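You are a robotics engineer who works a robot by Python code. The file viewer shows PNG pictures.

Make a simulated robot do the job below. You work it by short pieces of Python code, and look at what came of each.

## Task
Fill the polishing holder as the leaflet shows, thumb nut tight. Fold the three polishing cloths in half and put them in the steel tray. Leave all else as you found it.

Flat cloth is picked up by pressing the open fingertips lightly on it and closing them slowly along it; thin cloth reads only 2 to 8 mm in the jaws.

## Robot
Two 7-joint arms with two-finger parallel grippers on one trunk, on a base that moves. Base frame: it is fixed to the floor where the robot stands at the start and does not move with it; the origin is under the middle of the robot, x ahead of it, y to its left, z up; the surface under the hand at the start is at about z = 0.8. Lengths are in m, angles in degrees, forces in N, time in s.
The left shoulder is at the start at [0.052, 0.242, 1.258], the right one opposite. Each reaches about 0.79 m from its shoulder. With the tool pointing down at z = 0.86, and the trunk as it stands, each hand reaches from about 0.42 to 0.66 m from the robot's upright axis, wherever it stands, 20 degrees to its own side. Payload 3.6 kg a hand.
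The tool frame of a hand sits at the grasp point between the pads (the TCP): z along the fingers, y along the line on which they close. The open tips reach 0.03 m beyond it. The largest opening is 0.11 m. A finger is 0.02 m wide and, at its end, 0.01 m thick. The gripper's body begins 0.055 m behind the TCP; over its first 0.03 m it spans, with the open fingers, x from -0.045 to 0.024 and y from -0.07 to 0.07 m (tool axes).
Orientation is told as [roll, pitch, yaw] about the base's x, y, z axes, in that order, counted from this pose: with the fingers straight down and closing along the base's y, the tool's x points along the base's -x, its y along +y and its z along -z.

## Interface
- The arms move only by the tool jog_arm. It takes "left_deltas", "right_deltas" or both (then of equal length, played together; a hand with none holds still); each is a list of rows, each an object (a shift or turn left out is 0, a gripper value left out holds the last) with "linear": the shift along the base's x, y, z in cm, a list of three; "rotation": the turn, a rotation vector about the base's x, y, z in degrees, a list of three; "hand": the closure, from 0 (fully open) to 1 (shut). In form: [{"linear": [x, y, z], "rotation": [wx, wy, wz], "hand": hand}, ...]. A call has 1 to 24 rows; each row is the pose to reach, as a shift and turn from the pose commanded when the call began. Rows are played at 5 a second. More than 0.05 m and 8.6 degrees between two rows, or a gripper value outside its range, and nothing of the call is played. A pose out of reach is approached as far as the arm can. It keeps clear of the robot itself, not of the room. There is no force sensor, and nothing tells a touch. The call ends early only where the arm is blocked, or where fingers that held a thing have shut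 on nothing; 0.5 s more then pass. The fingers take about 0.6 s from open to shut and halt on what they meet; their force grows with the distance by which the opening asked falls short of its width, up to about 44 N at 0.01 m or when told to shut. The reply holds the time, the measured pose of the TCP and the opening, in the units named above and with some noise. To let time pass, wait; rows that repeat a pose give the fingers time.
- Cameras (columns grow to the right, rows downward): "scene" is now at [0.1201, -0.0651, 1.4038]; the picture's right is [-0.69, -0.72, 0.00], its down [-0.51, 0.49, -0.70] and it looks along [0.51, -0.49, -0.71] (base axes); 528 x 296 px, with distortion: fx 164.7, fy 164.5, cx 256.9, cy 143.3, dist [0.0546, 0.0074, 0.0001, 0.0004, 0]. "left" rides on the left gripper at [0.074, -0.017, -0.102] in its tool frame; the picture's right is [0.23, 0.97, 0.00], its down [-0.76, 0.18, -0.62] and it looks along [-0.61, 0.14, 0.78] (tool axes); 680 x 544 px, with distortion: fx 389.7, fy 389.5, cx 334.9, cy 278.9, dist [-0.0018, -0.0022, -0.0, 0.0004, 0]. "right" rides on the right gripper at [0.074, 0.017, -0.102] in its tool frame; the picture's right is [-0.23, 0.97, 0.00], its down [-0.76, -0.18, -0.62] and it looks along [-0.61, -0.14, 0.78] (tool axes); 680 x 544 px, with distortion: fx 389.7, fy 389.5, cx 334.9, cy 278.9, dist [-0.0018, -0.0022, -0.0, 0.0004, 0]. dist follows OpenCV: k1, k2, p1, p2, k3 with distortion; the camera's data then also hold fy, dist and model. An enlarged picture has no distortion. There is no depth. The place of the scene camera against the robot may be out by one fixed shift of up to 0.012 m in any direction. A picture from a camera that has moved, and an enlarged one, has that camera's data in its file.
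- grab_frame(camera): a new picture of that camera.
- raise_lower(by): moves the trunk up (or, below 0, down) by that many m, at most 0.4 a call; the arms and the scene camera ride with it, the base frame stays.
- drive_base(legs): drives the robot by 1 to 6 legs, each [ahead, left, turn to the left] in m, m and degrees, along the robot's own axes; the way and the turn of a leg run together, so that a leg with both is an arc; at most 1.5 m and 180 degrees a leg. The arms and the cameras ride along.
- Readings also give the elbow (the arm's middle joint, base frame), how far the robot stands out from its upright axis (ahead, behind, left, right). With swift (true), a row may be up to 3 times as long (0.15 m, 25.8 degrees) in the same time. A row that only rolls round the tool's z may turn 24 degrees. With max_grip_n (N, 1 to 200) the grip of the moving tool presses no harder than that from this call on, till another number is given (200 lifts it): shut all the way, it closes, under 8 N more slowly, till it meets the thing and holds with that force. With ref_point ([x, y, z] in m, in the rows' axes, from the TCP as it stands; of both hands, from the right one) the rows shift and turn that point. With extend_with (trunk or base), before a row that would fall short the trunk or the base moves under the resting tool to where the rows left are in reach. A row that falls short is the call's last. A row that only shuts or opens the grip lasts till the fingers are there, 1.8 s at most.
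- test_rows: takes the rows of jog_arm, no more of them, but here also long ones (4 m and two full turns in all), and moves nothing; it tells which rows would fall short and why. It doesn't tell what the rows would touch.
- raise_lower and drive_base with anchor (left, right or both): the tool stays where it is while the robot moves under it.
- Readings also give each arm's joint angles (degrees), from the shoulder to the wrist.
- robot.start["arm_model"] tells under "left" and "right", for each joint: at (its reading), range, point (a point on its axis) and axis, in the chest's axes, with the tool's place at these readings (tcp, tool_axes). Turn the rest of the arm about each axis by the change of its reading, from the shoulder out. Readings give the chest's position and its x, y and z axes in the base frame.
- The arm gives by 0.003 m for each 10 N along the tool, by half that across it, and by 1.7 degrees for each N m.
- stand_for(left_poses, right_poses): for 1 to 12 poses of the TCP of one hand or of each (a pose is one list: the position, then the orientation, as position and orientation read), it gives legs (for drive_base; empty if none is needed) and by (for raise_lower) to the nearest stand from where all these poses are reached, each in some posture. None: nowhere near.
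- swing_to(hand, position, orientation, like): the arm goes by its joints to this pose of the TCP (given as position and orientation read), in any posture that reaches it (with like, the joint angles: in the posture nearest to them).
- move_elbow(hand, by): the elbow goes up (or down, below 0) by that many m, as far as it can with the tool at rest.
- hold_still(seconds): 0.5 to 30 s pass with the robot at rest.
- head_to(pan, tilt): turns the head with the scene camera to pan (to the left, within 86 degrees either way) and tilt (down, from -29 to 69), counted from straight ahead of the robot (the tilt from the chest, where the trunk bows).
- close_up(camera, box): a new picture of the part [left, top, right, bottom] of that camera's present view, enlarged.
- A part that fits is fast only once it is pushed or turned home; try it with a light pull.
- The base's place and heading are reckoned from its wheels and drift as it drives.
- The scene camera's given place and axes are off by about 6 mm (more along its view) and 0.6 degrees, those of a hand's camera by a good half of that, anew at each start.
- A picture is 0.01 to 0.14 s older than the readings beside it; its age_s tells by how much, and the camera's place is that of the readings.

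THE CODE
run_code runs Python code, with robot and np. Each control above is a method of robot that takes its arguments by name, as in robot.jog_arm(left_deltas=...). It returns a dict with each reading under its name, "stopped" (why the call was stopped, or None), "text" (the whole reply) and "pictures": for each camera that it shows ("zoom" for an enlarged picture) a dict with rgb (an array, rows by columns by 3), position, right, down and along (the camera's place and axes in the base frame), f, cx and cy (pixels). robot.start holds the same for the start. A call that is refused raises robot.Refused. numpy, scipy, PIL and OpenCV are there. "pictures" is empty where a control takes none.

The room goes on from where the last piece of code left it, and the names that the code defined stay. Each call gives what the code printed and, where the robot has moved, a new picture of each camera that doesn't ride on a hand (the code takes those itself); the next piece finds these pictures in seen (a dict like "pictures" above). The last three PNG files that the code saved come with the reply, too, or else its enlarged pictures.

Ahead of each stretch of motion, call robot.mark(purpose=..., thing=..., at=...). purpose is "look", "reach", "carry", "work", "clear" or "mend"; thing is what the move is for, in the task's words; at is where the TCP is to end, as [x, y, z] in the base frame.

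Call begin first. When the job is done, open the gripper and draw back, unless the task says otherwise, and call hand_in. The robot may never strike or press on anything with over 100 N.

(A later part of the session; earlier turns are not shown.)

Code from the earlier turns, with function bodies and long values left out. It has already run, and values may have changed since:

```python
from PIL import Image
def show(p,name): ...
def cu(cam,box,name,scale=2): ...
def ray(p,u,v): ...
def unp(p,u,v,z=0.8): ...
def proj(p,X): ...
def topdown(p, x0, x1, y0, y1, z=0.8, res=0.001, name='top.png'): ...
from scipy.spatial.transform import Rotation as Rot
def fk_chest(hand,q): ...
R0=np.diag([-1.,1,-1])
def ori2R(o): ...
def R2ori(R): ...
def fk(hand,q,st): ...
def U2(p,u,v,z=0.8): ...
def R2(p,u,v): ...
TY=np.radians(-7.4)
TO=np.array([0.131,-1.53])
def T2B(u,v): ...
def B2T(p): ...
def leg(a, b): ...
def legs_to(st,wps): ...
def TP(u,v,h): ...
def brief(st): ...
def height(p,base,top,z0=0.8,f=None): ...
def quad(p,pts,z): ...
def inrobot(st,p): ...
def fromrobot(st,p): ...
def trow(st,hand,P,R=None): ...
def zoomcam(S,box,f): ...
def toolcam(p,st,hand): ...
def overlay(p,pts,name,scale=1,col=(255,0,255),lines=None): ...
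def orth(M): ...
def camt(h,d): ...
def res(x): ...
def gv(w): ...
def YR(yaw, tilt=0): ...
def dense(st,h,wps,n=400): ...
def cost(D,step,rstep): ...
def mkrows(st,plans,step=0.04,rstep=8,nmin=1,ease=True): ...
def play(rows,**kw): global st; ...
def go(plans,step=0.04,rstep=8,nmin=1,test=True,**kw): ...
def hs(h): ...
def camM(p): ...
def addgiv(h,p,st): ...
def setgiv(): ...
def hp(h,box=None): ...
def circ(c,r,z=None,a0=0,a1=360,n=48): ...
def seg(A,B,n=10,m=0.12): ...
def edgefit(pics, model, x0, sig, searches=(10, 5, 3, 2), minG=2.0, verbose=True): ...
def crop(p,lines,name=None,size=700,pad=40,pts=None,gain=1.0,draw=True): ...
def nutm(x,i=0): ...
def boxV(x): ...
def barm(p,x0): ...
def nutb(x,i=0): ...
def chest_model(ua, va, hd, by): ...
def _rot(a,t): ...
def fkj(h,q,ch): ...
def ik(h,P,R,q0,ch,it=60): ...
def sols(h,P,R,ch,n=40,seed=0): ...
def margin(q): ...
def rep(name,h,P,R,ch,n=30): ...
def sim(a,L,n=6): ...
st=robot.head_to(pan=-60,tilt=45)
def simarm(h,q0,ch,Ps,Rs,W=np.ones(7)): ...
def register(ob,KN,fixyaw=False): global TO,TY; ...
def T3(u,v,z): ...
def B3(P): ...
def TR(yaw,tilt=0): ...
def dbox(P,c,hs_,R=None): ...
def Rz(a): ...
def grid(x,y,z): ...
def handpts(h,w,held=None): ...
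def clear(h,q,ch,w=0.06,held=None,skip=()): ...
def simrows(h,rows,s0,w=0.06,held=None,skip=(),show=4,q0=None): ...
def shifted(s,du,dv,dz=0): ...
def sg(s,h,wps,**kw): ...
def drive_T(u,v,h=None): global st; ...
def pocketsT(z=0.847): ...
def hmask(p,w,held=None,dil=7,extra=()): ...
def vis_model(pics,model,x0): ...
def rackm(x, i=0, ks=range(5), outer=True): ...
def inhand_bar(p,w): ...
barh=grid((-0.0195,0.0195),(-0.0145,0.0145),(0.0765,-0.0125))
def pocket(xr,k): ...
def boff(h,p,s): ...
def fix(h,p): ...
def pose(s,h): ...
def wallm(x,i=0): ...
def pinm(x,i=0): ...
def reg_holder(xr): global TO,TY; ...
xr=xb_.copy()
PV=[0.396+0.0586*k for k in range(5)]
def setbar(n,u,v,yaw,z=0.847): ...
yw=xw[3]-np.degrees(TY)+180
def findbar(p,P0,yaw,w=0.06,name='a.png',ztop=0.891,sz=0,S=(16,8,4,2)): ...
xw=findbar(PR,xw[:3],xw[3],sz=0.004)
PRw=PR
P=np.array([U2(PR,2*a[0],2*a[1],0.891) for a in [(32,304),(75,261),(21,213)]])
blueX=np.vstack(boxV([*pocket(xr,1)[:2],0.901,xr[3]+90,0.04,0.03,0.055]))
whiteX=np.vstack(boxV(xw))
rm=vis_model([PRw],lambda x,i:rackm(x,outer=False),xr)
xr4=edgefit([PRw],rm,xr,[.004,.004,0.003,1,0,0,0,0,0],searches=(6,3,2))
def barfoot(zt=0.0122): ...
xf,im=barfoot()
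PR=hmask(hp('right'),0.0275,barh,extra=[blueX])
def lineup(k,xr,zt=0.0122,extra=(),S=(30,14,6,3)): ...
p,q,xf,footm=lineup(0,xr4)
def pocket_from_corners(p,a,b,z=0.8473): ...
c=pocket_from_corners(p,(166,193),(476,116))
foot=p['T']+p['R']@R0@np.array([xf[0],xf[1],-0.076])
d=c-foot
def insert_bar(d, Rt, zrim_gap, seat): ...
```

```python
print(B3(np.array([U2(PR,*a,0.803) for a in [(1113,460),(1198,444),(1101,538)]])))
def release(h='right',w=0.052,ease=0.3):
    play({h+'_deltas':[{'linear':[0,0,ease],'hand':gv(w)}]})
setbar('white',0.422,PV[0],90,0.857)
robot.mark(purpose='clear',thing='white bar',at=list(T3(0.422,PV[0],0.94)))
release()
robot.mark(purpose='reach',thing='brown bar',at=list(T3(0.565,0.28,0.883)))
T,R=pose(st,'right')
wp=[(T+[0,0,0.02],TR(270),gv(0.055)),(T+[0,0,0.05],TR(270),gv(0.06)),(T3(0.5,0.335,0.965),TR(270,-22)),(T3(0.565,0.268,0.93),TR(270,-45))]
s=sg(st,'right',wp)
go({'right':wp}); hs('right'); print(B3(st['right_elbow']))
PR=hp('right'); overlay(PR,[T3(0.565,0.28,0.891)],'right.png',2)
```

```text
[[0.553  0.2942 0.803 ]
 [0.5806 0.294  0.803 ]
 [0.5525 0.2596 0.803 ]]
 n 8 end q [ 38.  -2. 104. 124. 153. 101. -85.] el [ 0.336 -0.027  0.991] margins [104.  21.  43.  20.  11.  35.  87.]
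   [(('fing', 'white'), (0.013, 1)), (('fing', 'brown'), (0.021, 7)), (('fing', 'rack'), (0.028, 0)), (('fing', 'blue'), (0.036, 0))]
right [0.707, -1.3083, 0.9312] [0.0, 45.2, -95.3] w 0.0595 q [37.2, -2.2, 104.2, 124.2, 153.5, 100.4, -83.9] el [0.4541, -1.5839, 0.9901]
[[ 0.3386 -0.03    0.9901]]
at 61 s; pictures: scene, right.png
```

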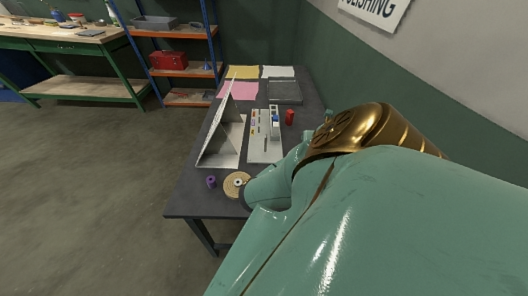

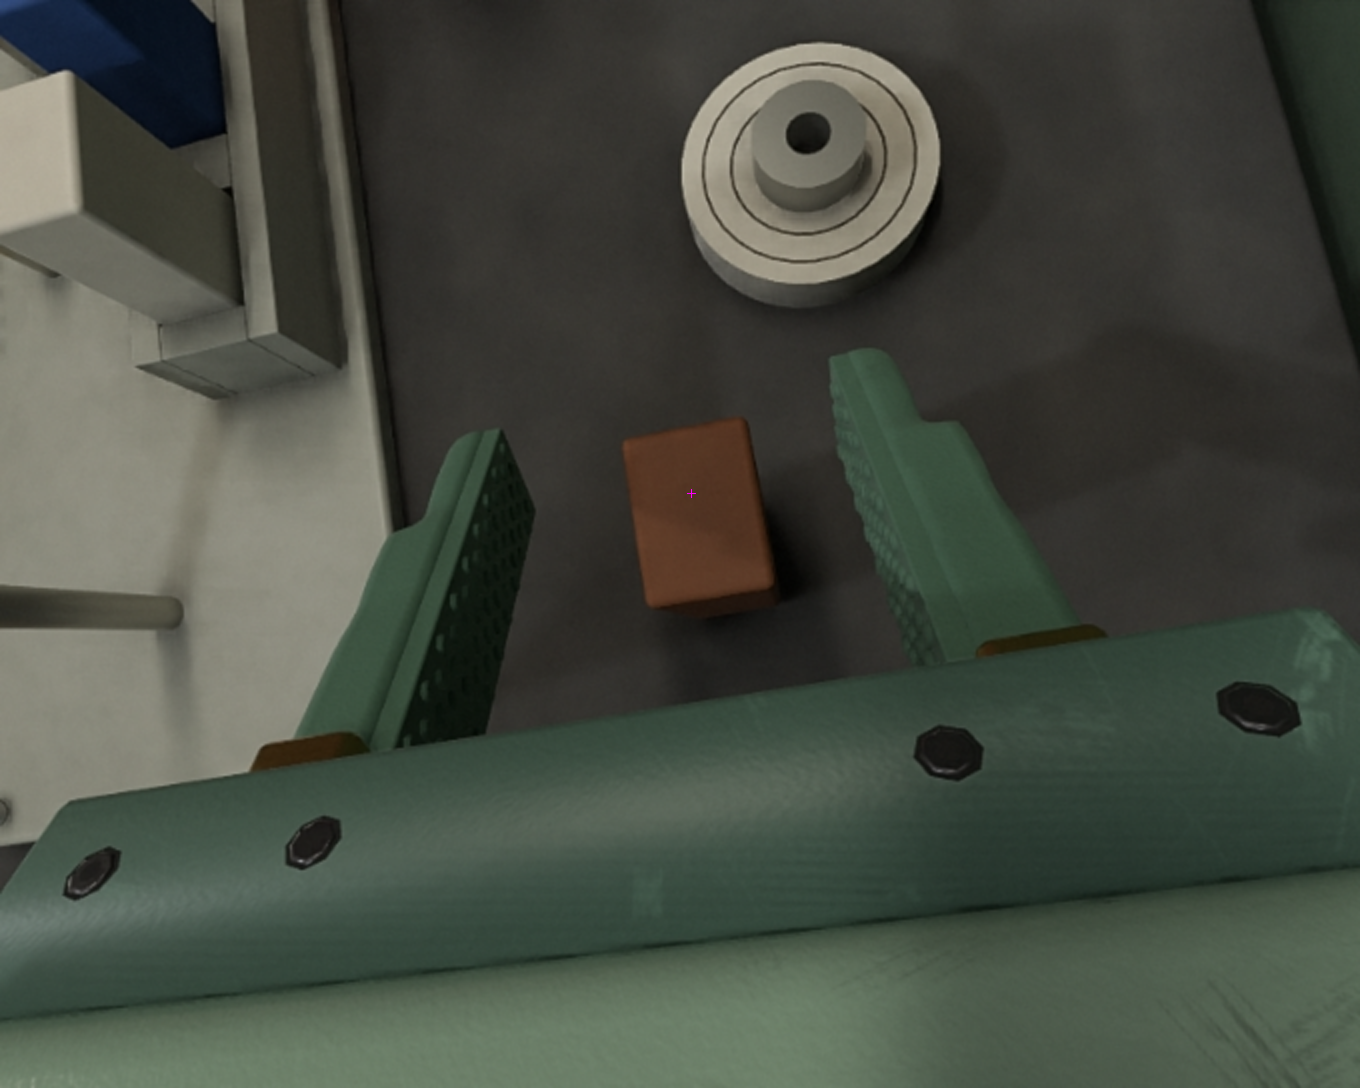

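```python
PRbr=PR
xbr=findbar(PR,T3(0.567,0.275,0),np.degrees(TY)+90,name='a.png'); print(B3(xbr[:3]),xbr[3]-np.degrees(TY))
zh=cu('scene',[235,95,305,170],'b.png',2)
def arc_toward(c,r,z,cam,half=80,n=20,away=False):
    a=np.degrees(np.arctan2(cam[1]-c[1],cam[0]-c[0]))+(180 if away else 0); return circ(c,r,z,a-half,a+half,n)
def wheelm(p):
    def m(x,i=0): # x,y,hub top,bore,hub r,wheel r,hub h,wheel h
        return [circ(x[:3],x[3],n=20),circ(x[:3],x[4],n=30),circ(x[:3],x[5],x[2]-x[6],n=40),arc_toward(x,x[4],x[2]-x[6],p['position'],60),arc_toward(x,x[5],x[2]-x[6]-x[7],p['position'],60)]
    return m
c=U2(PR,808,132,0.835)
xww=edgefit([PR],wheelm(PR),[*c,0.0055,0.014,0.035,0.016,0.017],[.004,.004,0,.002,.003,.005,.005,.005],searches=(10,5,3,2)); print(B3(xww[:3]))
crop(PR,wheelm(PR)(xww),'c.png')
ub,vb,_=B3(xbr[:3])[0]; yb=xbr[3]-np.degrees(TY)+180
s=sg(st,'right',[(T3(ub,vb-0.008,0.885),TR(yb,-45))])
heldT=lambda tilt,back,below: (grid((-0.019+back*0,0.019),(-0.014,0.014),(below,-0.044+below,-0.088+below))+[-back,0,0])@YR(0,tilt)
hb=heldT(-45,0.008,0.006); print((hb@TR(270,-45).T).round(3)[:3])
s=sg(s,'right',[(T3(ub,vb-0.008,0.95),TR(yb,-45)),(T3(0.53,0.40,1.02),TR(270,-45)),(T3(0.45,0.48,1.04),TR(270,-45))],w=0.028,held=hb,skip=('brown',))
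s=shifted(s,-0.015,0.07); s=shifted(s,0.02*np.cos(np.radians(151)),0.02*np.sin(np.radians(151)),-0.08); print(B3(s['right_position']))
s=sg(s,'right',[(T3(0.422,PV[4]-0.008,0.94),TR(270,-45))],w=0.028,held=hb,skip=('brown',))
s=sg(s,'right',[(T3(0.422,PV[4]-0.008,0.895),TR(270,-45))],w=0.028,skip=('brown',))
```

```text
fit [ 0.7077 -1.2994  0.891  84.8492  0.038   0.028   0.088 ] n 86 med 0.57 in 0.77
[[0.5654 0.2763 0.891 ]] 90.04919393961126
fit [ 0.7637 -1.1898  0.835   0.0064  0.0168  0.0396  0.0139  0.    ] n 134 med 0.07 in 0.99
[[0.6112 0.3905 0.835 ]]
 n 2 end q [ 38.  -4. 109. 117. 161.  90. -85.] el [ 0.334 -0.037  0.99 ] margins [103.  19.  38.  21.   3.  66.  87.]
   [(('fing', 'brown'), (0.015, 0)), (('body', 'brown'), (0.045, 1)), (('fing', 'table'), (0.056, 1)), (('body', 'bw'), (0.058, 1))]
[[-0.011  0.028  0.006]
 [-0.011  0.028 -0.038]
 [-0.011  0.028 -0.082]]
 n 10 end q [ 57.  18.  75.  87. 128.  85. -55.] el [0.327 0.098 1.088] margins [103.  20.  39.  18.   5.  55.  88.]
   [(('held', 'table'), (0.011, 0)), (('held', 'blue'), (0.057, 9)), (('held', 'ww'), (0.061, 0)), (('held', 'bw'), (0.065, 0))]
[[0.4175 0.5597 0.96  ]]
 n 2 end q [ 60.  29.  75.  64. 131.  71. -45.] el [0.332 0.216 1.035] margins [110.  43.  72.  62.  33.  82. 119.]
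   [(('held', 'rack'), (0.011, 1)), (('upper', 'leaflet'), (0.048, 0)), (('held', 'table'), (0.055, 1)), (('fore', 'leaflet'), (0.057, 0))]
 n 2 end q [ 57.  28.  79.  59. 135.  63. -43.] el [0.34  0.211 1.021] margins [111.  51.  68.  57.  29.  95. 127.]
   [(('fing', 'rack'), (0.022, 1)), (('body', 'red'), (0.023, 1)), (('wrist', 'blue'), (0.049, 1)), (('fore', 'spindle'), (0.05, 1))]
at 61 s; pictures: a.png, b.png, c.png
```

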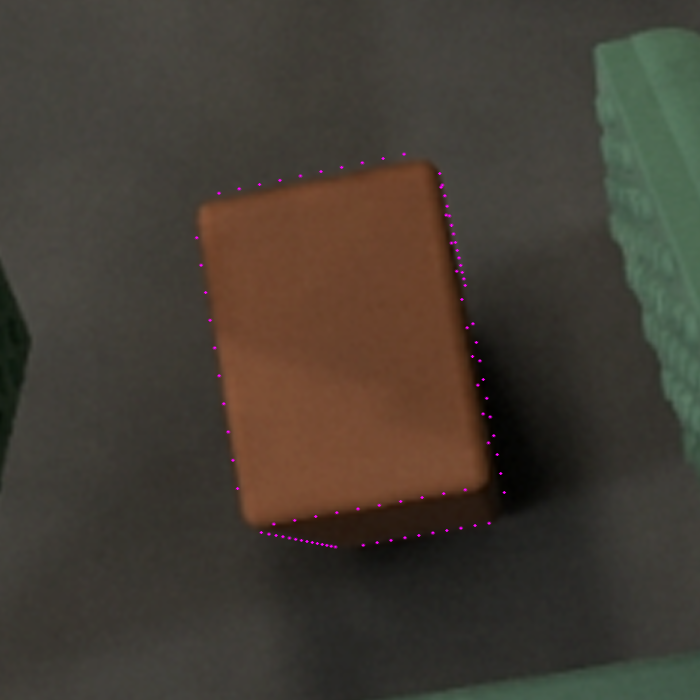

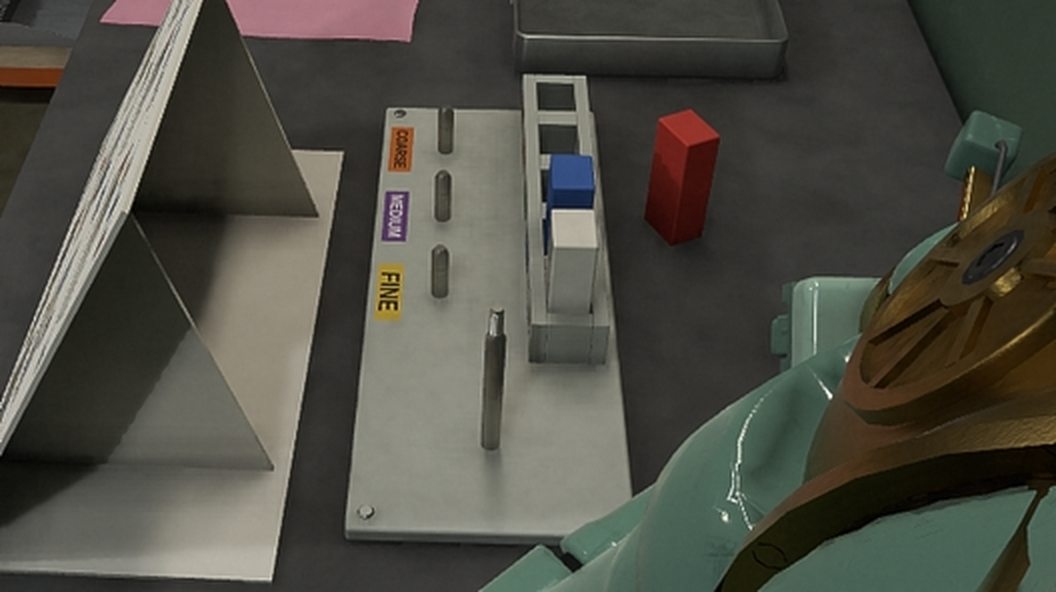

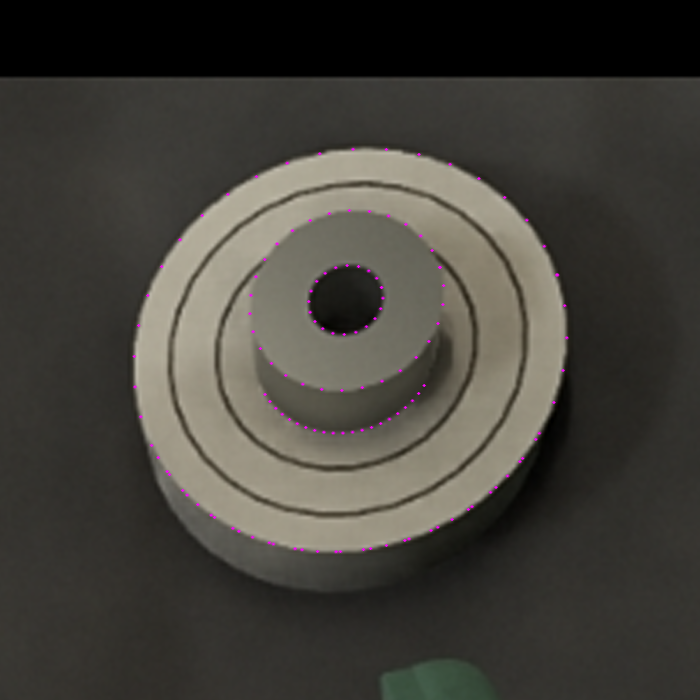

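```python
def topm(x,i=0):
    T,B=boxV([*x[:6],0.088]); return [seg(T[k],T[(k+1)%4]) for k in range(4)]
xt=edgefit([PRbr],topm,[*xbr[:4],0.037,0.027],[.003,.003,0,3,.002,.002],searches=(4,2)); print(B3(xt[:3]),xt[3]-np.degrees(TY))
ub,vb,_=B3(xt[:3])[0]; yb=xt[3]-np.degrees(TY)+180
go({'right':[(T3(ub,vb-0.008,0.905),TR(yb,-45)),(T3(ub,vb-0.008,0.885),TR(yb,-45))]},step=0.018)
play({'right_deltas':[{'hand':1.0}]}); hs('right'); PRg=hp('right')
robot.mark(purpose='carry',thing='brown bar',at=list(T3(0.422,PV[4]-0.008,0.895)))
go({'right':[(T3(ub,vb-0.008,0.95),TR(yb,-45)),(T3(0.53,0.40,1.02),TR(270,-45)),(T3(0.45,0.48,1.04),TR(270,-45))]})
drive_T(0.388,-0.29)
st=robot.raise_lower(by=-0.08); brief(st); print(st['chest axes'],B3(st['right_position']),B3(st['right_elbow']))
PR=hp('right'); overlay(PR,[],'right.png',2,lines=rackm(xr4,ks=range(2,5),outer=False))
```

```text
fit [ 0.7078 -1.3     0.891  84.365   0.037   0.0276] n 40 med 0.17 in 0.98
[[0.5655 0.2758 0.891 ]] 89.56498323384572
right [0.7062, -1.3076, 0.8847] [0.0, 44.7, -95.7] w 0.0274 q [38.8, -3.3, 109.1, 117.4, 159.7, 90.1, -84.7] el [0.445, -1.587, 0.992]
robot T [ 0.387 -0.29 ] 151.4 right T [0.4376 0.5505 1.0385]
stopped None
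clock 68.7
left_position [0.0151, -1.8591, 0.9005]
left_orientation [0.4, -0.2, 76.3]
left_grip_width 0.0318
left_joint angles [65.9, 63.9, -70.5, 128.0, 107.6, -109.6, 27.1]
left_elbow [0.0161, -2.1501, 1.098]
right_position [0.6058, -1.0156, 0.9605]
right_orientation [0.1, 45.1, -95.2]
right_grip_width 0.0274
right_joint angles [51.7, 20.8, 70.7, 90.5, 133.0, 92.7, -52.8]
right_elbow [0.464, -1.381, 0.9779]
robot x, y, heading [0.4791, -1.8471, 146.2]
stands out [0.44, 0.3, 0.58, 0.8]
chest position [0.4346, -1.8162, 1.1804]
[[-0.8202, 0.5512, -0.1531], [-0.5578, -0.83, 0.0001], [-0.127, 0.0855, 0.9882]] [[0.4381 0.5497 0.9605]] [[0.33   0.173  0.9779]]
at 69 s; pictures: scene, right.png
```

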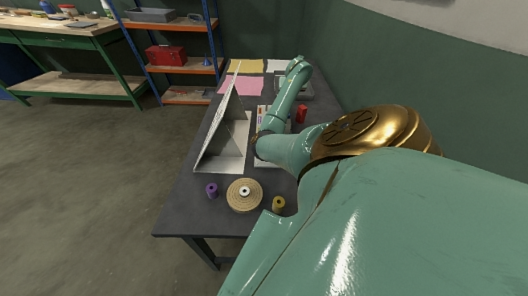

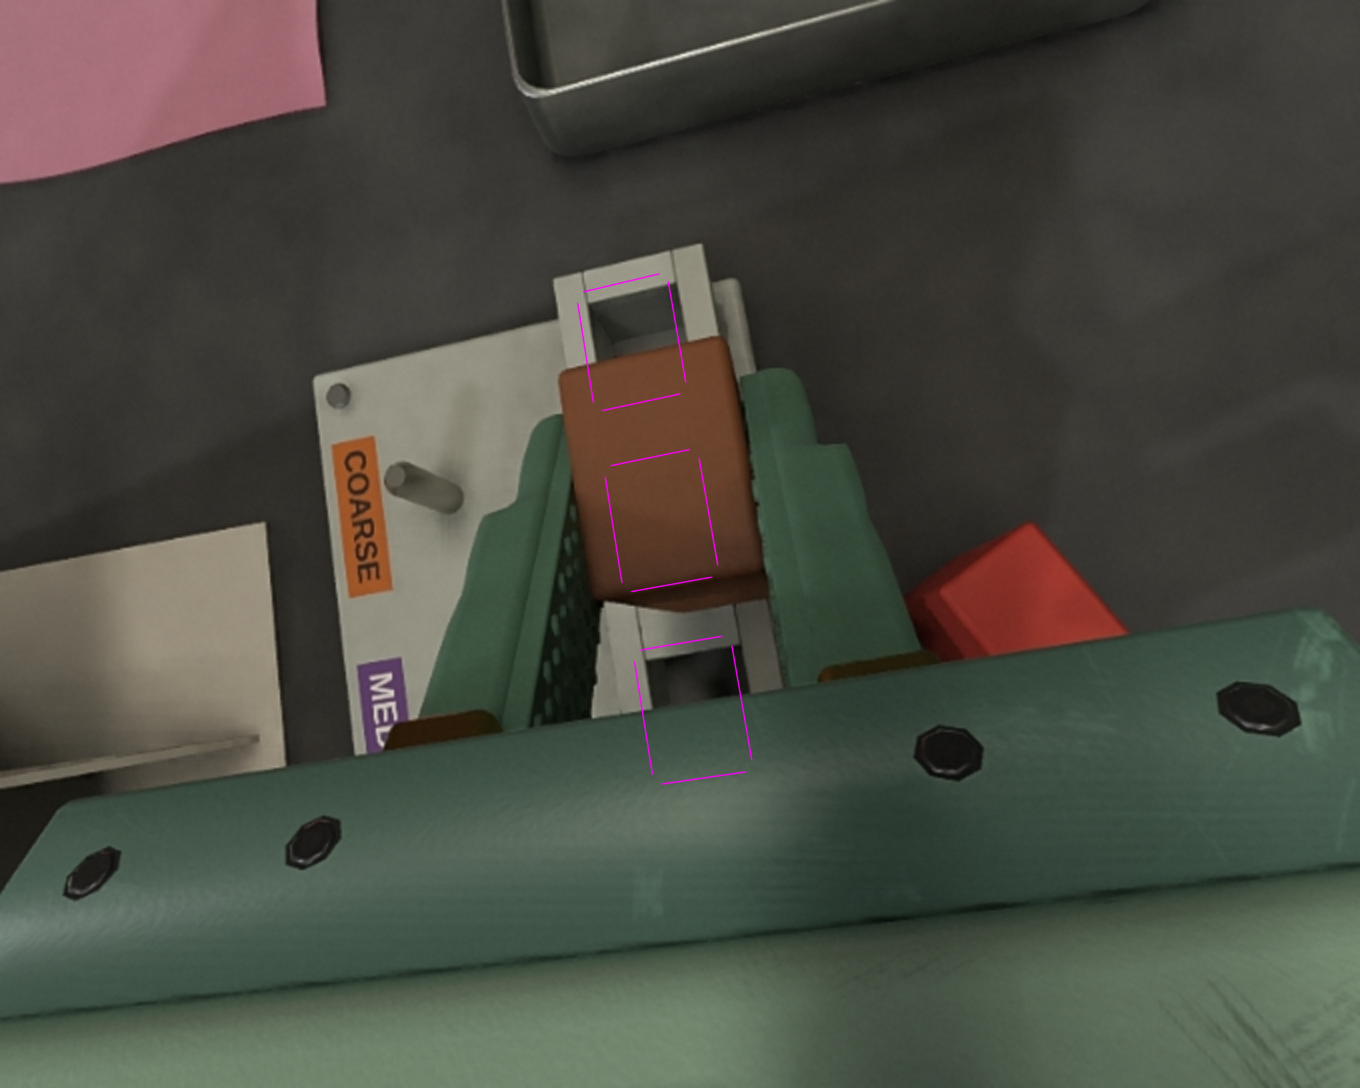

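```python
def heldT(tilt,back,below): return (grid((-0.0195,0.0195),(-0.0145,0.0145),(below,-0.044+below,-0.088+below))+[-back,0,0])@YR(0,tilt)
hb=heldT(-45,0.008,0.006)
hmask(PR,0.0275,hb); PRe=PR
x0=xr4.copy(); x0[:2]+=(T2B(0.003,-0.003)-TO)
rm=vis_model([PR],lambda x,i:rackm(x,ks=range(2,5),outer=False),x0)
xr5=edgefit([PR],rm,x0,[.004,.004,0.002,0.7,0,0,0,0,0],searches=(5,3,2)); print(B3(pocket(xr5,4)))
crop(PR,rm(xr5),'b.png',gain=1.4)
def bar_in_world(p,tilt,back,below,name=None):
    # near face's foot edge and the top outline of the held bar, seen from above
    Rw=p['R']@YR(0,tilt).T; yaw=np.degrees(np.arctan2(Rw[1,0],Rw[0,0])); c=p['T']+Rw@[-back,0,below]
    def parts(x):
        Rb=Rw@Rot.from_euler('xy',[x[3],x[4]],degrees=True).as_matrix(); cc=c+Rw@x[:3]; 
        V=np.array([[a*0.0186,b*0.0138,0] for a,b in ((1,1),(-1,1),(-1,-1),(1,-1))]); return V@Rb.T+cc,(V-[0,0,0.0875])@Rb.T+cc
    def m(x,i=0):
        T,B=parts(x); L=[seg(T[0],T[1]),seg(T[1],T[2]),seg(T[2],T[3]),seg(T[3],T[0]),seg(B[3],B[0],12,0.2)]
        if (p['position']-(T[0]+T[3])/2)@Rw[:,0]<0.002: L=L[:4]
        return L
    x=edgefit([p],m,np.zeros(5),[.002,.002,.001,0.3,1.0],searches=(12,6,3))
    if name: crop(p,m(x),name,gain=1.5)
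    return parts(x)[1].mean(0),parts(x)[0].mean(0)
pz=hp('right',[250,150,430,330]); foot,top=bar_in_world(pz,-45,0.008,0.006,'a.png'); print(foot-pz['T'],top-pz['T'])
c=pocket(xr5,4); Rt=YR(xr5[3]+270,-45); ft=pz['R'].T@(foot-pz['T'])
wp=[(c-Rt@ft+[0,0,0.022]-0.025*np.array([-np.sin(TY),np.cos(TY),0]),Rt),(c-Rt@ft+[0,0,0.008],Rt)]
s=sg(st,'right',wp,w=0.028,held=hb,skip=('brown',)); s=sg(s,'right',[(c-Rt@ft+[0,0,-0.035],Rt)],w=0.028,skip=('brown',))
```

```text
fit [ 0.5765 -1.1717  0.8459 -5.0032  0.0586  0.0404  0.0302  0.0494  0.009 ] n 28 med 0.04 in 1.0
[[0.4223 0.6259 0.8459]]
fit [ 0.0002  0.      0.0004 -0.0142  0.3464] n 50 med 0.13 in 0.9
[ 0.0009  0.0084 -0.0811] [0.0008 0.0078 0.0064]
 n 2 end q [ 57.  29.  70.  66. 136.  74. -42.] el [0.348 0.209 1.014] margins [113.  45.  77.  59.  28.  75. 122.]
   [(('held', 'rack'), (0.007, 1)), (('fore', 'spindle'), (0.048, 0)), (('held', 'table'), (0.051, 1)), (('held', 'red'), (0.053, 0))]
 n 2 end q [ 55.  28.  74.  61. 140.  66. -39.] el [0.353 0.203 1.003] margins [113.  51.  73.  59.  24.  92. 131.]
   [(('body', 'red'), (0.017, 1)), (('fing', 'rack'), (0.019, 1)), (('fore', 'spindle'), (0.036, 1)), (('wrist', 'blue'), (0.044, 1))]
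at 69 s; pictures: b.png, a.png
```

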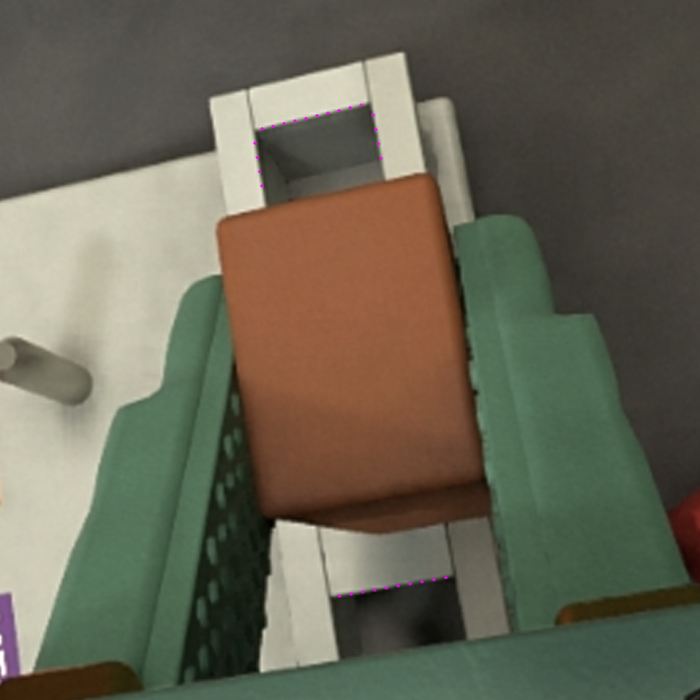

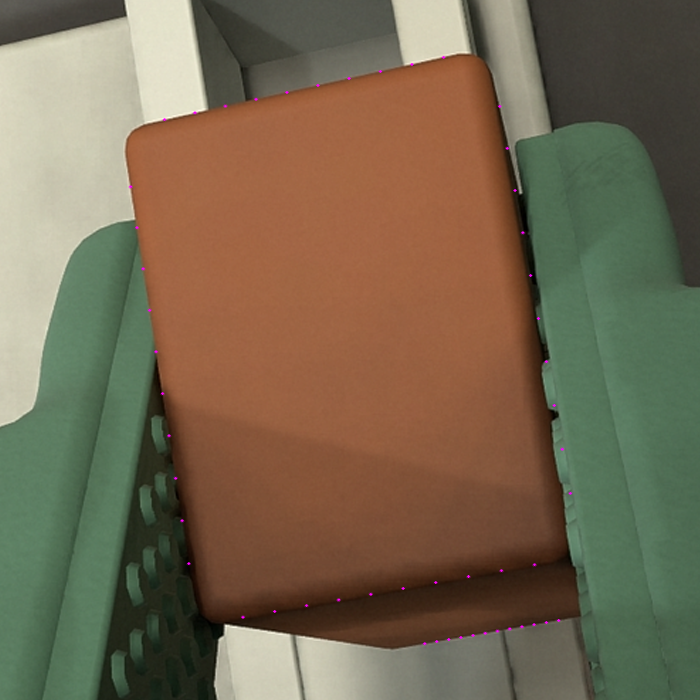

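```python
go({'right':wp},step=0.03); hs('right'); print(B3(st['right_elbow']))
pz=hp('right',[270,260,410,370]); 
L=rackm(xr5,ks=range(3,5),outer=False)
overlay(dict(pz,rgb=np.clip(pz['rgb']*1.4,0,255).astype(np.uint8)),[pz['T']+pz['R']@ft+T3(0,-0.0186,0)-T3(0,0,0)],'a.png',2,lines=L)
PR=hp('right'); show(PR,'b.png'); print(c-(pz['T']+pz['R']@ft))
```

```text
right [0.5953, -0.9467, 0.9339] [0.2, 45.1, -95.1] w 0.0274 q [57.3, 28.9, 70.1, 65.8, 135.9, 74.1, -41.2] el [0.4831, -1.3471, 1.0131]
[[0.346  0.2085 1.0131]]
[ 0.0008  0.0002 -0.0069]
at 70 s; pictures: scene, a.png, b.png
```

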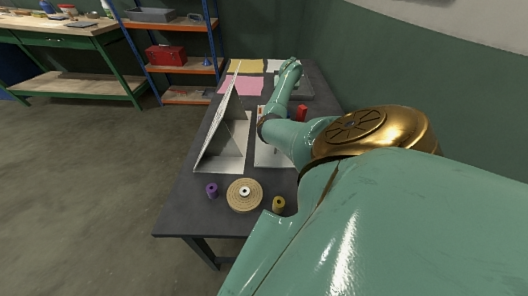

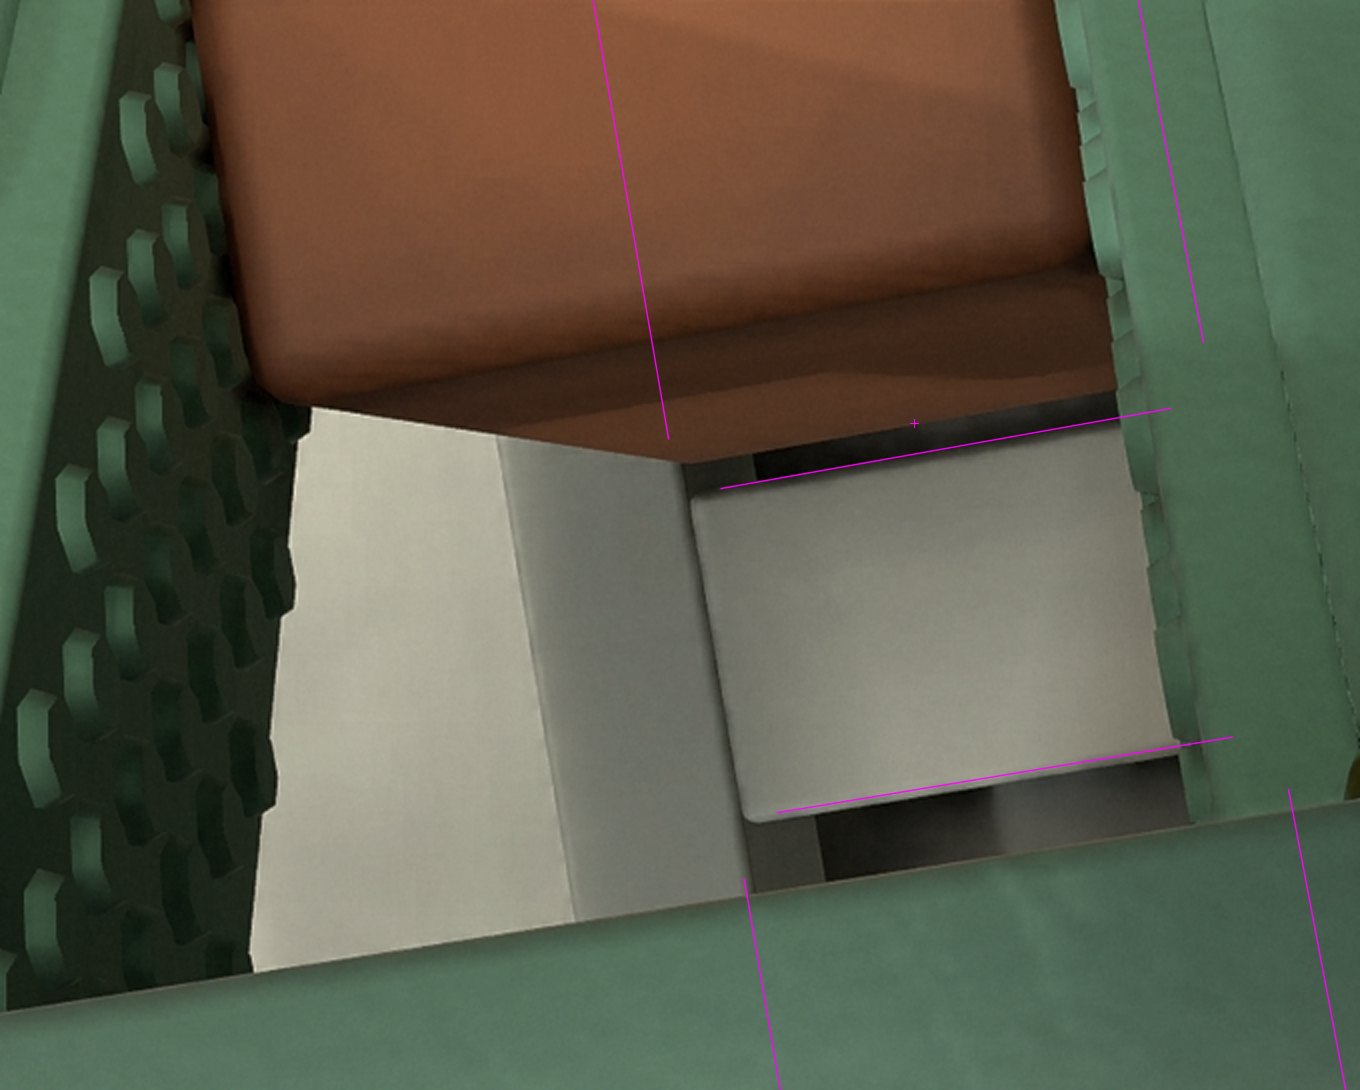

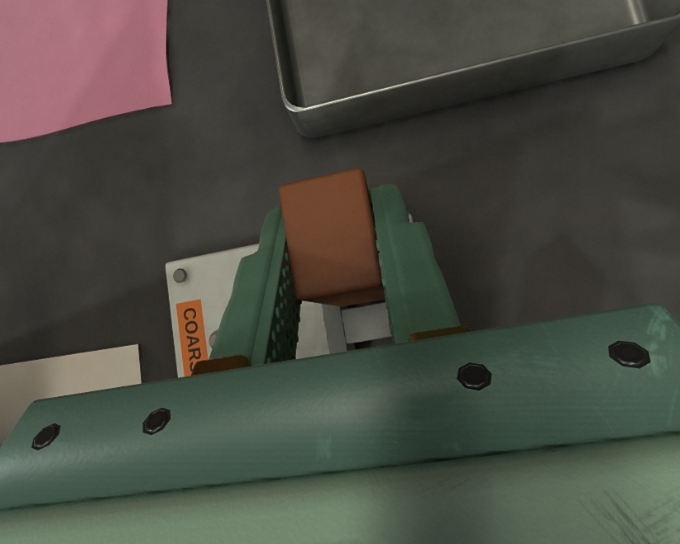

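```python
robot.mark(purpose='work',thing='brown bar',at=list(c-Rt@ft+[0,0,-0.034]))
ok=insert_bar(np.array([0.0012,-0.0002,0]),Rt,0.007,0.007+0.034)
show(hp('right'),'a.png')
x0=[*T3(0.511,0.523,0.891),np.degrees(TY)+118,0.038,0.028,0.088]
hmask(PRw,0.06)
bm=vis_model([PRw],barm(PRw,x0),x0); xrd=edgefit([PRw],bm,x0,[.005,.005,0,5,0,0,0],searches=(14,8,4,2)); print(B3(xrd[:3]),xrd[3]-np.degrees(TY))
crop(PRw,bm(xrd),'b.png')
```

```text
dip error [ 0.0006  0.0003 -0.0003] [-0.0659 -0.1365  0.1933]
went [ 0.     -0.0007 -0.0235] asked 3.0 z 0.8970623086494977
fit [  0.6728  -1.0464   0.891  111.742    0.038    0.028    0.088 ] n 63 med 0.26 in 0.92
[[0.5077 0.5252 0.891 ]] 116.94201900426447
at 72 s; pictures: scene, a.png, b.png
```

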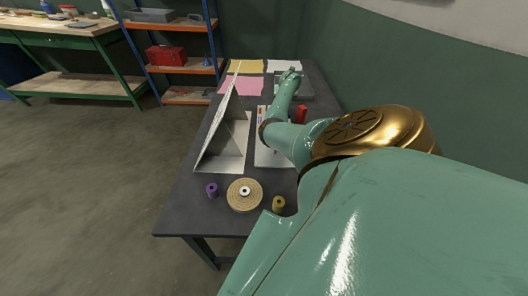

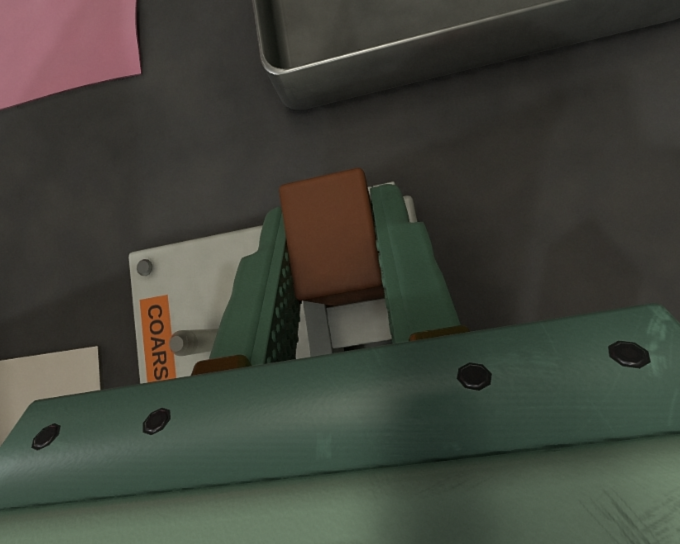

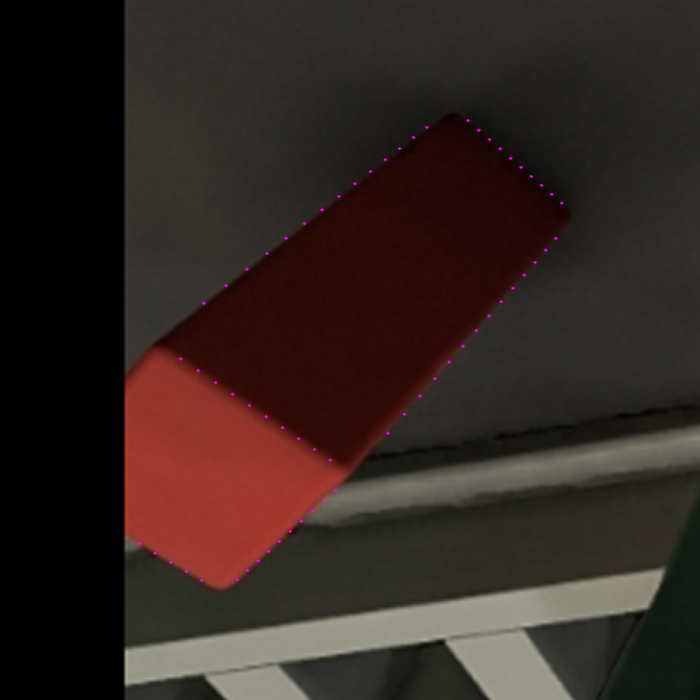

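```python
setbar('brown',0.422,PV[4],90,0.858); setbar('red',0.51,0.523,117)
def dirT(a): a=np.radians(a)+TY; return np.array([np.cos(a),np.sin(a),0])
robot.mark(purpose='clear',thing='brown bar',at=list(T3(0.422,PV[4]-0.03,0.94)))
release(ease=0.55)
T,R=pose(st,'right'); cr=T3(0.51,0.523,0.891)
wp=[(T+[0,0,0.025]-0.008*dirT(90),TR(270,-45),gv(0.055)),(T+[0,0,0.05]-0.03*dirT(90)+0.01*dirT(0),TR(274,-43),gv(0.06)),(cr+[0,0,0.055]-0.012*dirT(117)-0.01*dirT(0),TR(292,-39)),(cr+[0,0,0.038]-0.01*dirT(117),TR(297,-38))]
s=sg(st,'right',wp); s=sg(s,'right',[(cr+[0,0,-0.006]-0.006*dirT(117),TR(297,-38))])
hb=heldT(-38,0.006,0.006)
s=sg(s,'right',[(cr+[0,0,0.04]-0.006*dirT(117),TR(295,-38)),(T3(0.46,0.545,0.95),TR(280,-38)),(T3(0.422,PV[3]-0.007,0.937),TR(270,-38))],w=0.028,held=hb,skip=('red',))
s=sg(s,'right',[(T3(0.422,PV[3]-0.006,0.896),TR(270,-38))],w=0.028,skip=('red',))
```

```text
n 7 end q [ 33.  33.  80.  86. 149. 120. -89.] el [0.44  0.18  0.957] margins [99. 50. 67. 53. 15. 44. 83.]
   [(('fing', 'brown'), (0.012, 1)), (('fing', 'red'), (0.019, 6)), (('body', 'red'), (0.023, 0)), (('fing', 'rack'), (0.033, 0))]
 n 2 end q [ 35.  30.  84.  81. 151. 110. -89.] el [0.425 0.174 0.951] margins [100.  53.  63.  59.  13.  47.  83.]
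   [(('fing', 'red'), (0.016, 1)), (('fing', 'rack'), (0.027, 1)), (('body', 'blue'), (0.039, 1)), (('fing', 'blue'), (0.039, 1))]
 n 6 end q [ 53.  25.  67.  80. 130.  94. -48.] el [0.341 0.188 0.989] margins [101.  48.  64.  57.  13.  46.  83.]
   [(('held', 'rack'), (0.008, 5)), (('held', 'table'), (0.01, 0)), (('held', 'brown'), (0.021, 5)), (('fing', 'brown'), (0.03, 5))]
 n 2 end q [ 50.  23.  71.  76. 134.  86. -45.] el [0.342 0.179 0.978] margins [116.  46.  76.  65.  30.  72. 125.]
   [(('fing', 'brown'), (0.021, 1)), (('fing', 'rack'), (0.022, 1)), (('body', 'blue'), (0.025, 1)), (('fore', 'spindle'), (0.029, 1))]
at 73 s; pictures: scene
```

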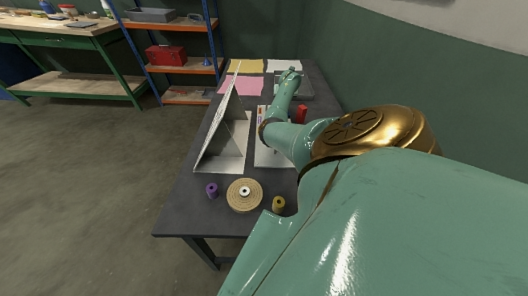

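```python
def armclear(h,s,n=3):
    c=clear(h,s[h+'_joint angles'],s); print('   arm',[(k,round(float(v),3)) for k,v in sorted(c.items(),key=lambda a:a[1]) if k[0] in('upper','fore','wrist','cam')][:n])
wp=[(T+[0,0,0.025]-0.008*dirT(90),TR(270,-43),gv(0.055)),(T+[0,0,0.05]-0.03*dirT(90)+0.01*dirT(0),TR(274,-37),gv(0.06)),(cr+[0,0,0.055]-0.006*dirT(117)-0.01*dirT(0),TR(292,-22)),(cr+[0,0,0.038]-0.002*dirT(117),TR(297,-18))]
s=sg(st,'right',wp); armclear('right',s); s=sg(s,'right',[(cr+[0,0,-0.01]-0.002*dirT(117),TR(297,-18))]); armclear('right',s)
hb=heldT(-18,0.002,0.01)
s=sg(s,'right',[(cr+[0,0,0.04]-0.002*dirT(117),TR(295,-18)),(T3(0.46,0.545,0.947),TR(280,-18)),(T3(0.422,PV[3]-0.002,0.933),TR(270,-18))],w=0.028,held=hb,skip=('red',)); armclear('right',s)
s=sg(s,'right',[(T3(0.422,PV[3]-0.002,0.892),TR(270,-18))],w=0.028,skip=('red',)); armclear('right',s)
robot.mark(purpose='reach',thing='red bar',at=list(cr+[0,0,-0.01]))
go({'right':wp}); hs('right'); print(B3(st['right_elbow']))
PR=hp('right'); xrd=findbar(PR,cr,np.degrees(TY)+117,name='a.png'); print(B3(xrd[:3]),xrd[3]-np.degrees(TY)); show(PR,'b.png')
```

```text
n 7 end q [ 39.  43.  69.  70. 128. 133. -92.] el [0.449 0.216 1.   ] margins [105.  51.  75.  62.  26.  29.  80.]
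   [(('fing', 'brown'), (0.012, 1)), (('fing', 'red'), (0.018, 6)), (('body', 'red'), (0.025, 0)), (('fing', 'rack'), (0.034, 0))]
   arm [(('upper', 'spindle'), 0.068), (('fore', 'spindle'), 0.077), (('wrist', 'red'), 0.114)]
 n 2 end q [ 40.  39.  74.  67. 130. 121. -89.] el [0.436 0.208 0.989] margins [105.  62.  73.  65.  34.  34.  81.]
   [(('fing', 'red'), (0.016, 1)), (('fing', 'rack'), (0.022, 1)), (('body', 'blue'), (0.038, 1)), (('fing', 'blue'), (0.038, 1))]
   arm [(('upper', 'spindle'), 0.06), (('fore', 'spindle'), 0.064), (('wrist', 'red'), 0.066)]
 n 6 end q [ 58.  39.  58.  56. 119. 112. -47.] el [0.38  0.234 1.041] margins [106.  62.  74.  54.  34.  31.  82.]
   [(('held', 'rack'), (0.008, 5)), (('held', 'table'), (0.011, 0)), (('held', 'brown'), (0.02, 5)), (('fing', 'brown'), (0.025, 5))]
   arm [(('upper', 'spindle'), 0.07), (('fore', 'spindle'), 0.079), (('upper', 'leaflet'), 0.114)]
 n 2 end q [ 56.  37.  62.  53. 123. 104. -43.] el [0.381 0.228 1.029] margins [112.  60.  85.  51.  41.  54. 126.]
   [(('fing', 'rack'), (0.016, 1)), (('fing', 'brown'), (0.024, 1)), (('body', 'blue'), (0.047, 1)), (('fing', 'pins'), (0.056, 1))]
   arm [(('upper', 'spindle'), 0.062), (('fore', 'spindle'), 0.063), (('wrist', 'blue'), 0.076)]
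right [0.6758, -1.0501, 0.9293] [-0.4, 18.1, -68.1] w 0.0595 q [38.9, 42.8, 69.3, 70.0, 127.9, 133.2, -92.3] el [0.5871, -1.348, 1.001]
[[0.4496 0.217  1.001 ]]
fit [  0.6748  -1.0482   0.891  111.0499   0.038    0.028    0.088 ] n 82 med 0.69 in 0.73
[[0.5098 0.5235 0.891 ]] 116.24988617952546
at 75 s; pictures: scene, a.png, b.png
```

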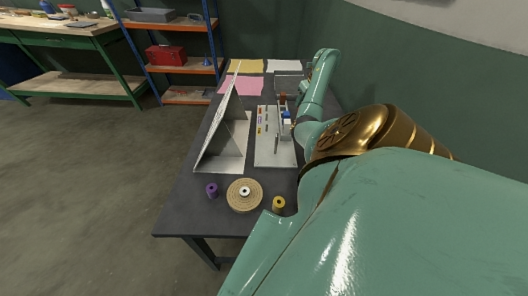

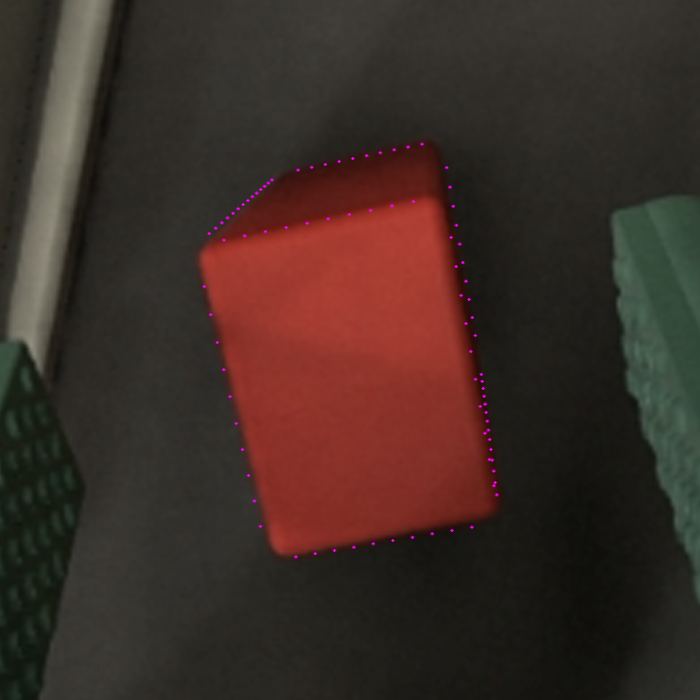

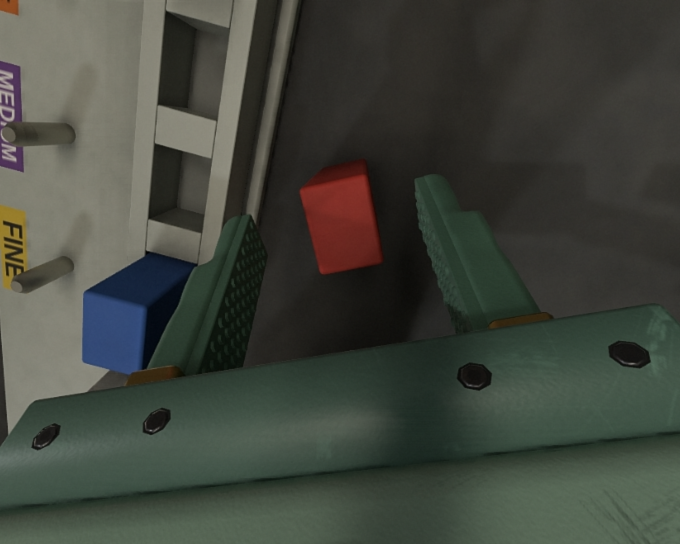

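```python
def barX(k): return np.vstack(boxV([*pocket(xr5,k)[:2],0.903,xr5[3]+90,0.04,0.03,0.057]))
hmask(PR,0.06,extra=[barX(1),barX(4)]); rm=vis_model([PR],lambda x,i:rackm(x,ks=range(2,5),outer=False),xr5)
xr6=edgefit([PR],rm,xr5,[.004,.004,0.003,0.7,0,0,0,0,0],searches=(5,3,2)); print(B3(pocket(xr6,3)))
xt=edgefit([PR],topm,[*xrd[:4],0.037,0.0276],[.003,.003,0,3,.001,.001],searches=(4,2)); yr=xt[3]-np.degrees(TY); cr=xt[:3]
g0=cr-0.002*dirT(yr)
go({'right':[(g0+[0,0,0.014],TR(yr+180,-18)),(g0+[0,0,-0.01],TR(yr+180,-18))]},step=0.018)
play({'right_deltas':[{'hand':1.0}]}); hs('right')
c=pocket(xr6,3); Rt=TR(270,-18)
robot.mark(purpose='carry',thing='red bar',at=list(c+[0,0,0.046]))
go({'right':[(g0+[0,0,0.04],TR(yr+178,-18)),(T3(0.46,0.545,0.947),TR(280,-18)),(c-0.002*dirT(90)+[0,0,0.078+0.008],Rt)]}); hs('right')
pz=hp('right',[270,120,400,224]); 
overlay(dict(pz,rgb=np.clip(pz['rgb']*1.4,0,255).astype(np.uint8)),[],'a.png',1,lines=rackm(xr6,ks=[3],outer=False)); PR=hp('right'); show(PR,'b.png')
```

```text
fit [ 0.5756 -1.1712  0.8464 -5.2402  0.0586  0.0404  0.0302  0.0494  0.009 ] n 80 med 0.22 in 1.0
[[0.4223 0.5677 0.8464]]
fit [  0.6749  -1.0479   0.891  112.0184   0.0374   0.0274] n 40 med 0.08 in 1.0
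right [0.6762, -1.0499, 0.8813] [0.2, 18.1, -68.0] w 0.0274 q [39.9, 38.9, 74.4, 67.0, 130.3, 121.4, -89.2] el [0.5719, -1.3548, 0.9891]
right [0.591, -0.998, 0.9332] [0.2, 18.1, -94.9] w 0.0274 q [57.3, 37.7, 58.1, 58.5, 119.1, 114.0, -48.7] el [0.5179, -1.328, 1.0359]
at 80 s; pictures: scene, a.png, b.png
```

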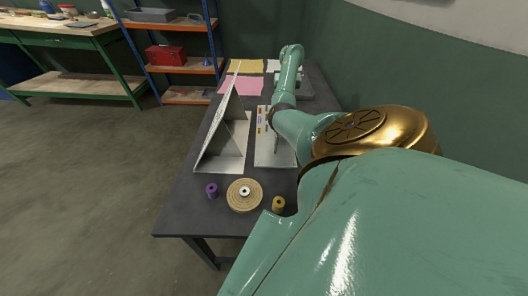

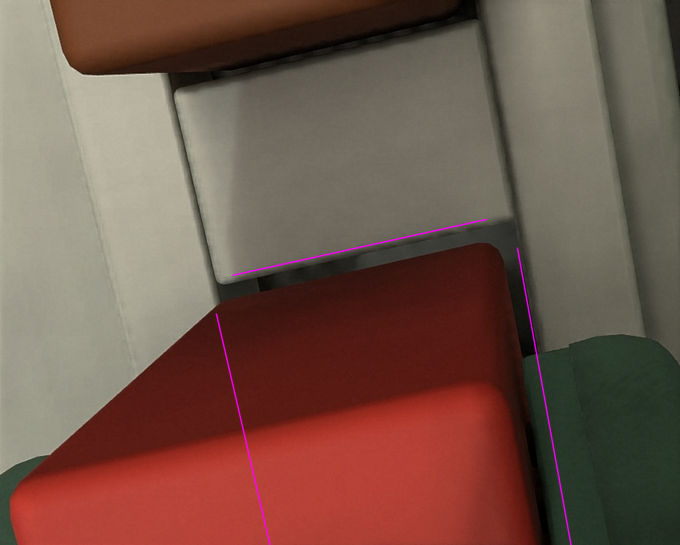

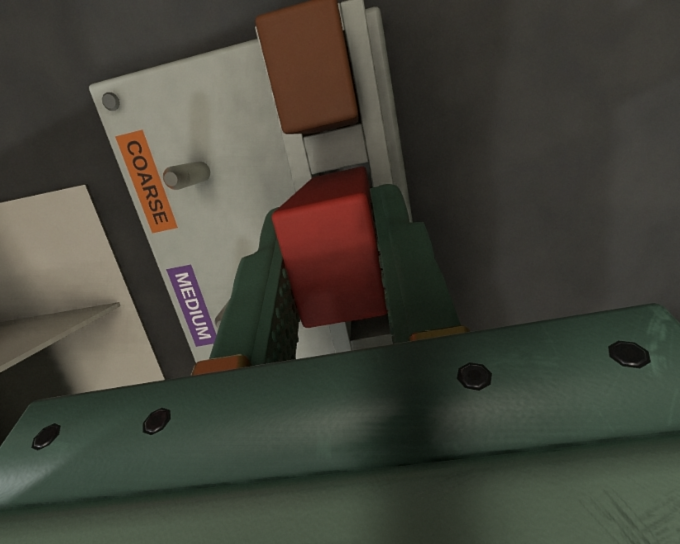

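```python
c2=pocket_from_corners(pz,(215,286),(515,217),z=0.8464)
def bar_far(tilt,back,below,name=None):
    p=hp('right',[250,150,420,340]); Rw=p['R']@YR(0,tilt).T; c=p['T']+Rw@[-back,0,below]
    def parts(x):
        Rb=Rw@Rot.from_euler('xy',[x[3],x[4]],degrees=True).as_matrix(); cc=c+Rw@x[:3]
        V=np.array([[a*0.0186,b*0.0138,0] for a,b in ((1,1),(-1,1),(-1,-1),(1,-1))]); return V@Rb.T+cc,(V-[0,0,0.0875])@Rb.T+cc
    def m(x,i=0):
        T,B=parts(x); return [seg(T[0],T[1]),seg(T[1],T[2]),seg(T[2],T[3]),seg(T[3],T[0]),seg(B[1],B[2],12,0.2),seg(T[2]*0.3+B[2]*0.7,B[2]) if np.linalg.norm(p['position']-T[2])>np.linalg.norm(p['position']-T[1]) else seg(T[1]*0.3+B[1]*0.7,B[1])]
    x=edgefit([p],m,np.zeros(5),[.002,.002,.001,0.4,1.0],searches=(10,5,3))
    if name: crop(p,m(x),name,gain=1.5)
    return parts(x)[1].mean(0)
foot=bar_far(-18,0.002,0.01,'b.png'); d=c2-foot; print(d, c2-c)
assert np.abs(d[:2]).max()<0.003
robot.mark(purpose='work',thing='red bar',at=list(c+[0,0,0.046]))
ok=insert_bar(d,Rt,-d[2],-d[2]+0.0325)
show(hp('right'),'a.png')
```

```text
width 0.03 yaw -94.7
fit [-0.0006  0.      0.0015  0.9012 -0.2094] n 57 med 0.3 in 0.91
[-0.0008 -0.0009 -0.0109] [ 0.0006 -0.0006  0.    ]
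dip error [ 0.001   0.0003 -0.0001] [ 0.0773 -0.3469 -0.2509]
went [ 0.0004 -0.0003 -0.0234] asked 2.8500000000000005 z 0.8928122613434903
at 83 s; pictures: scene, b.png, a.png
```

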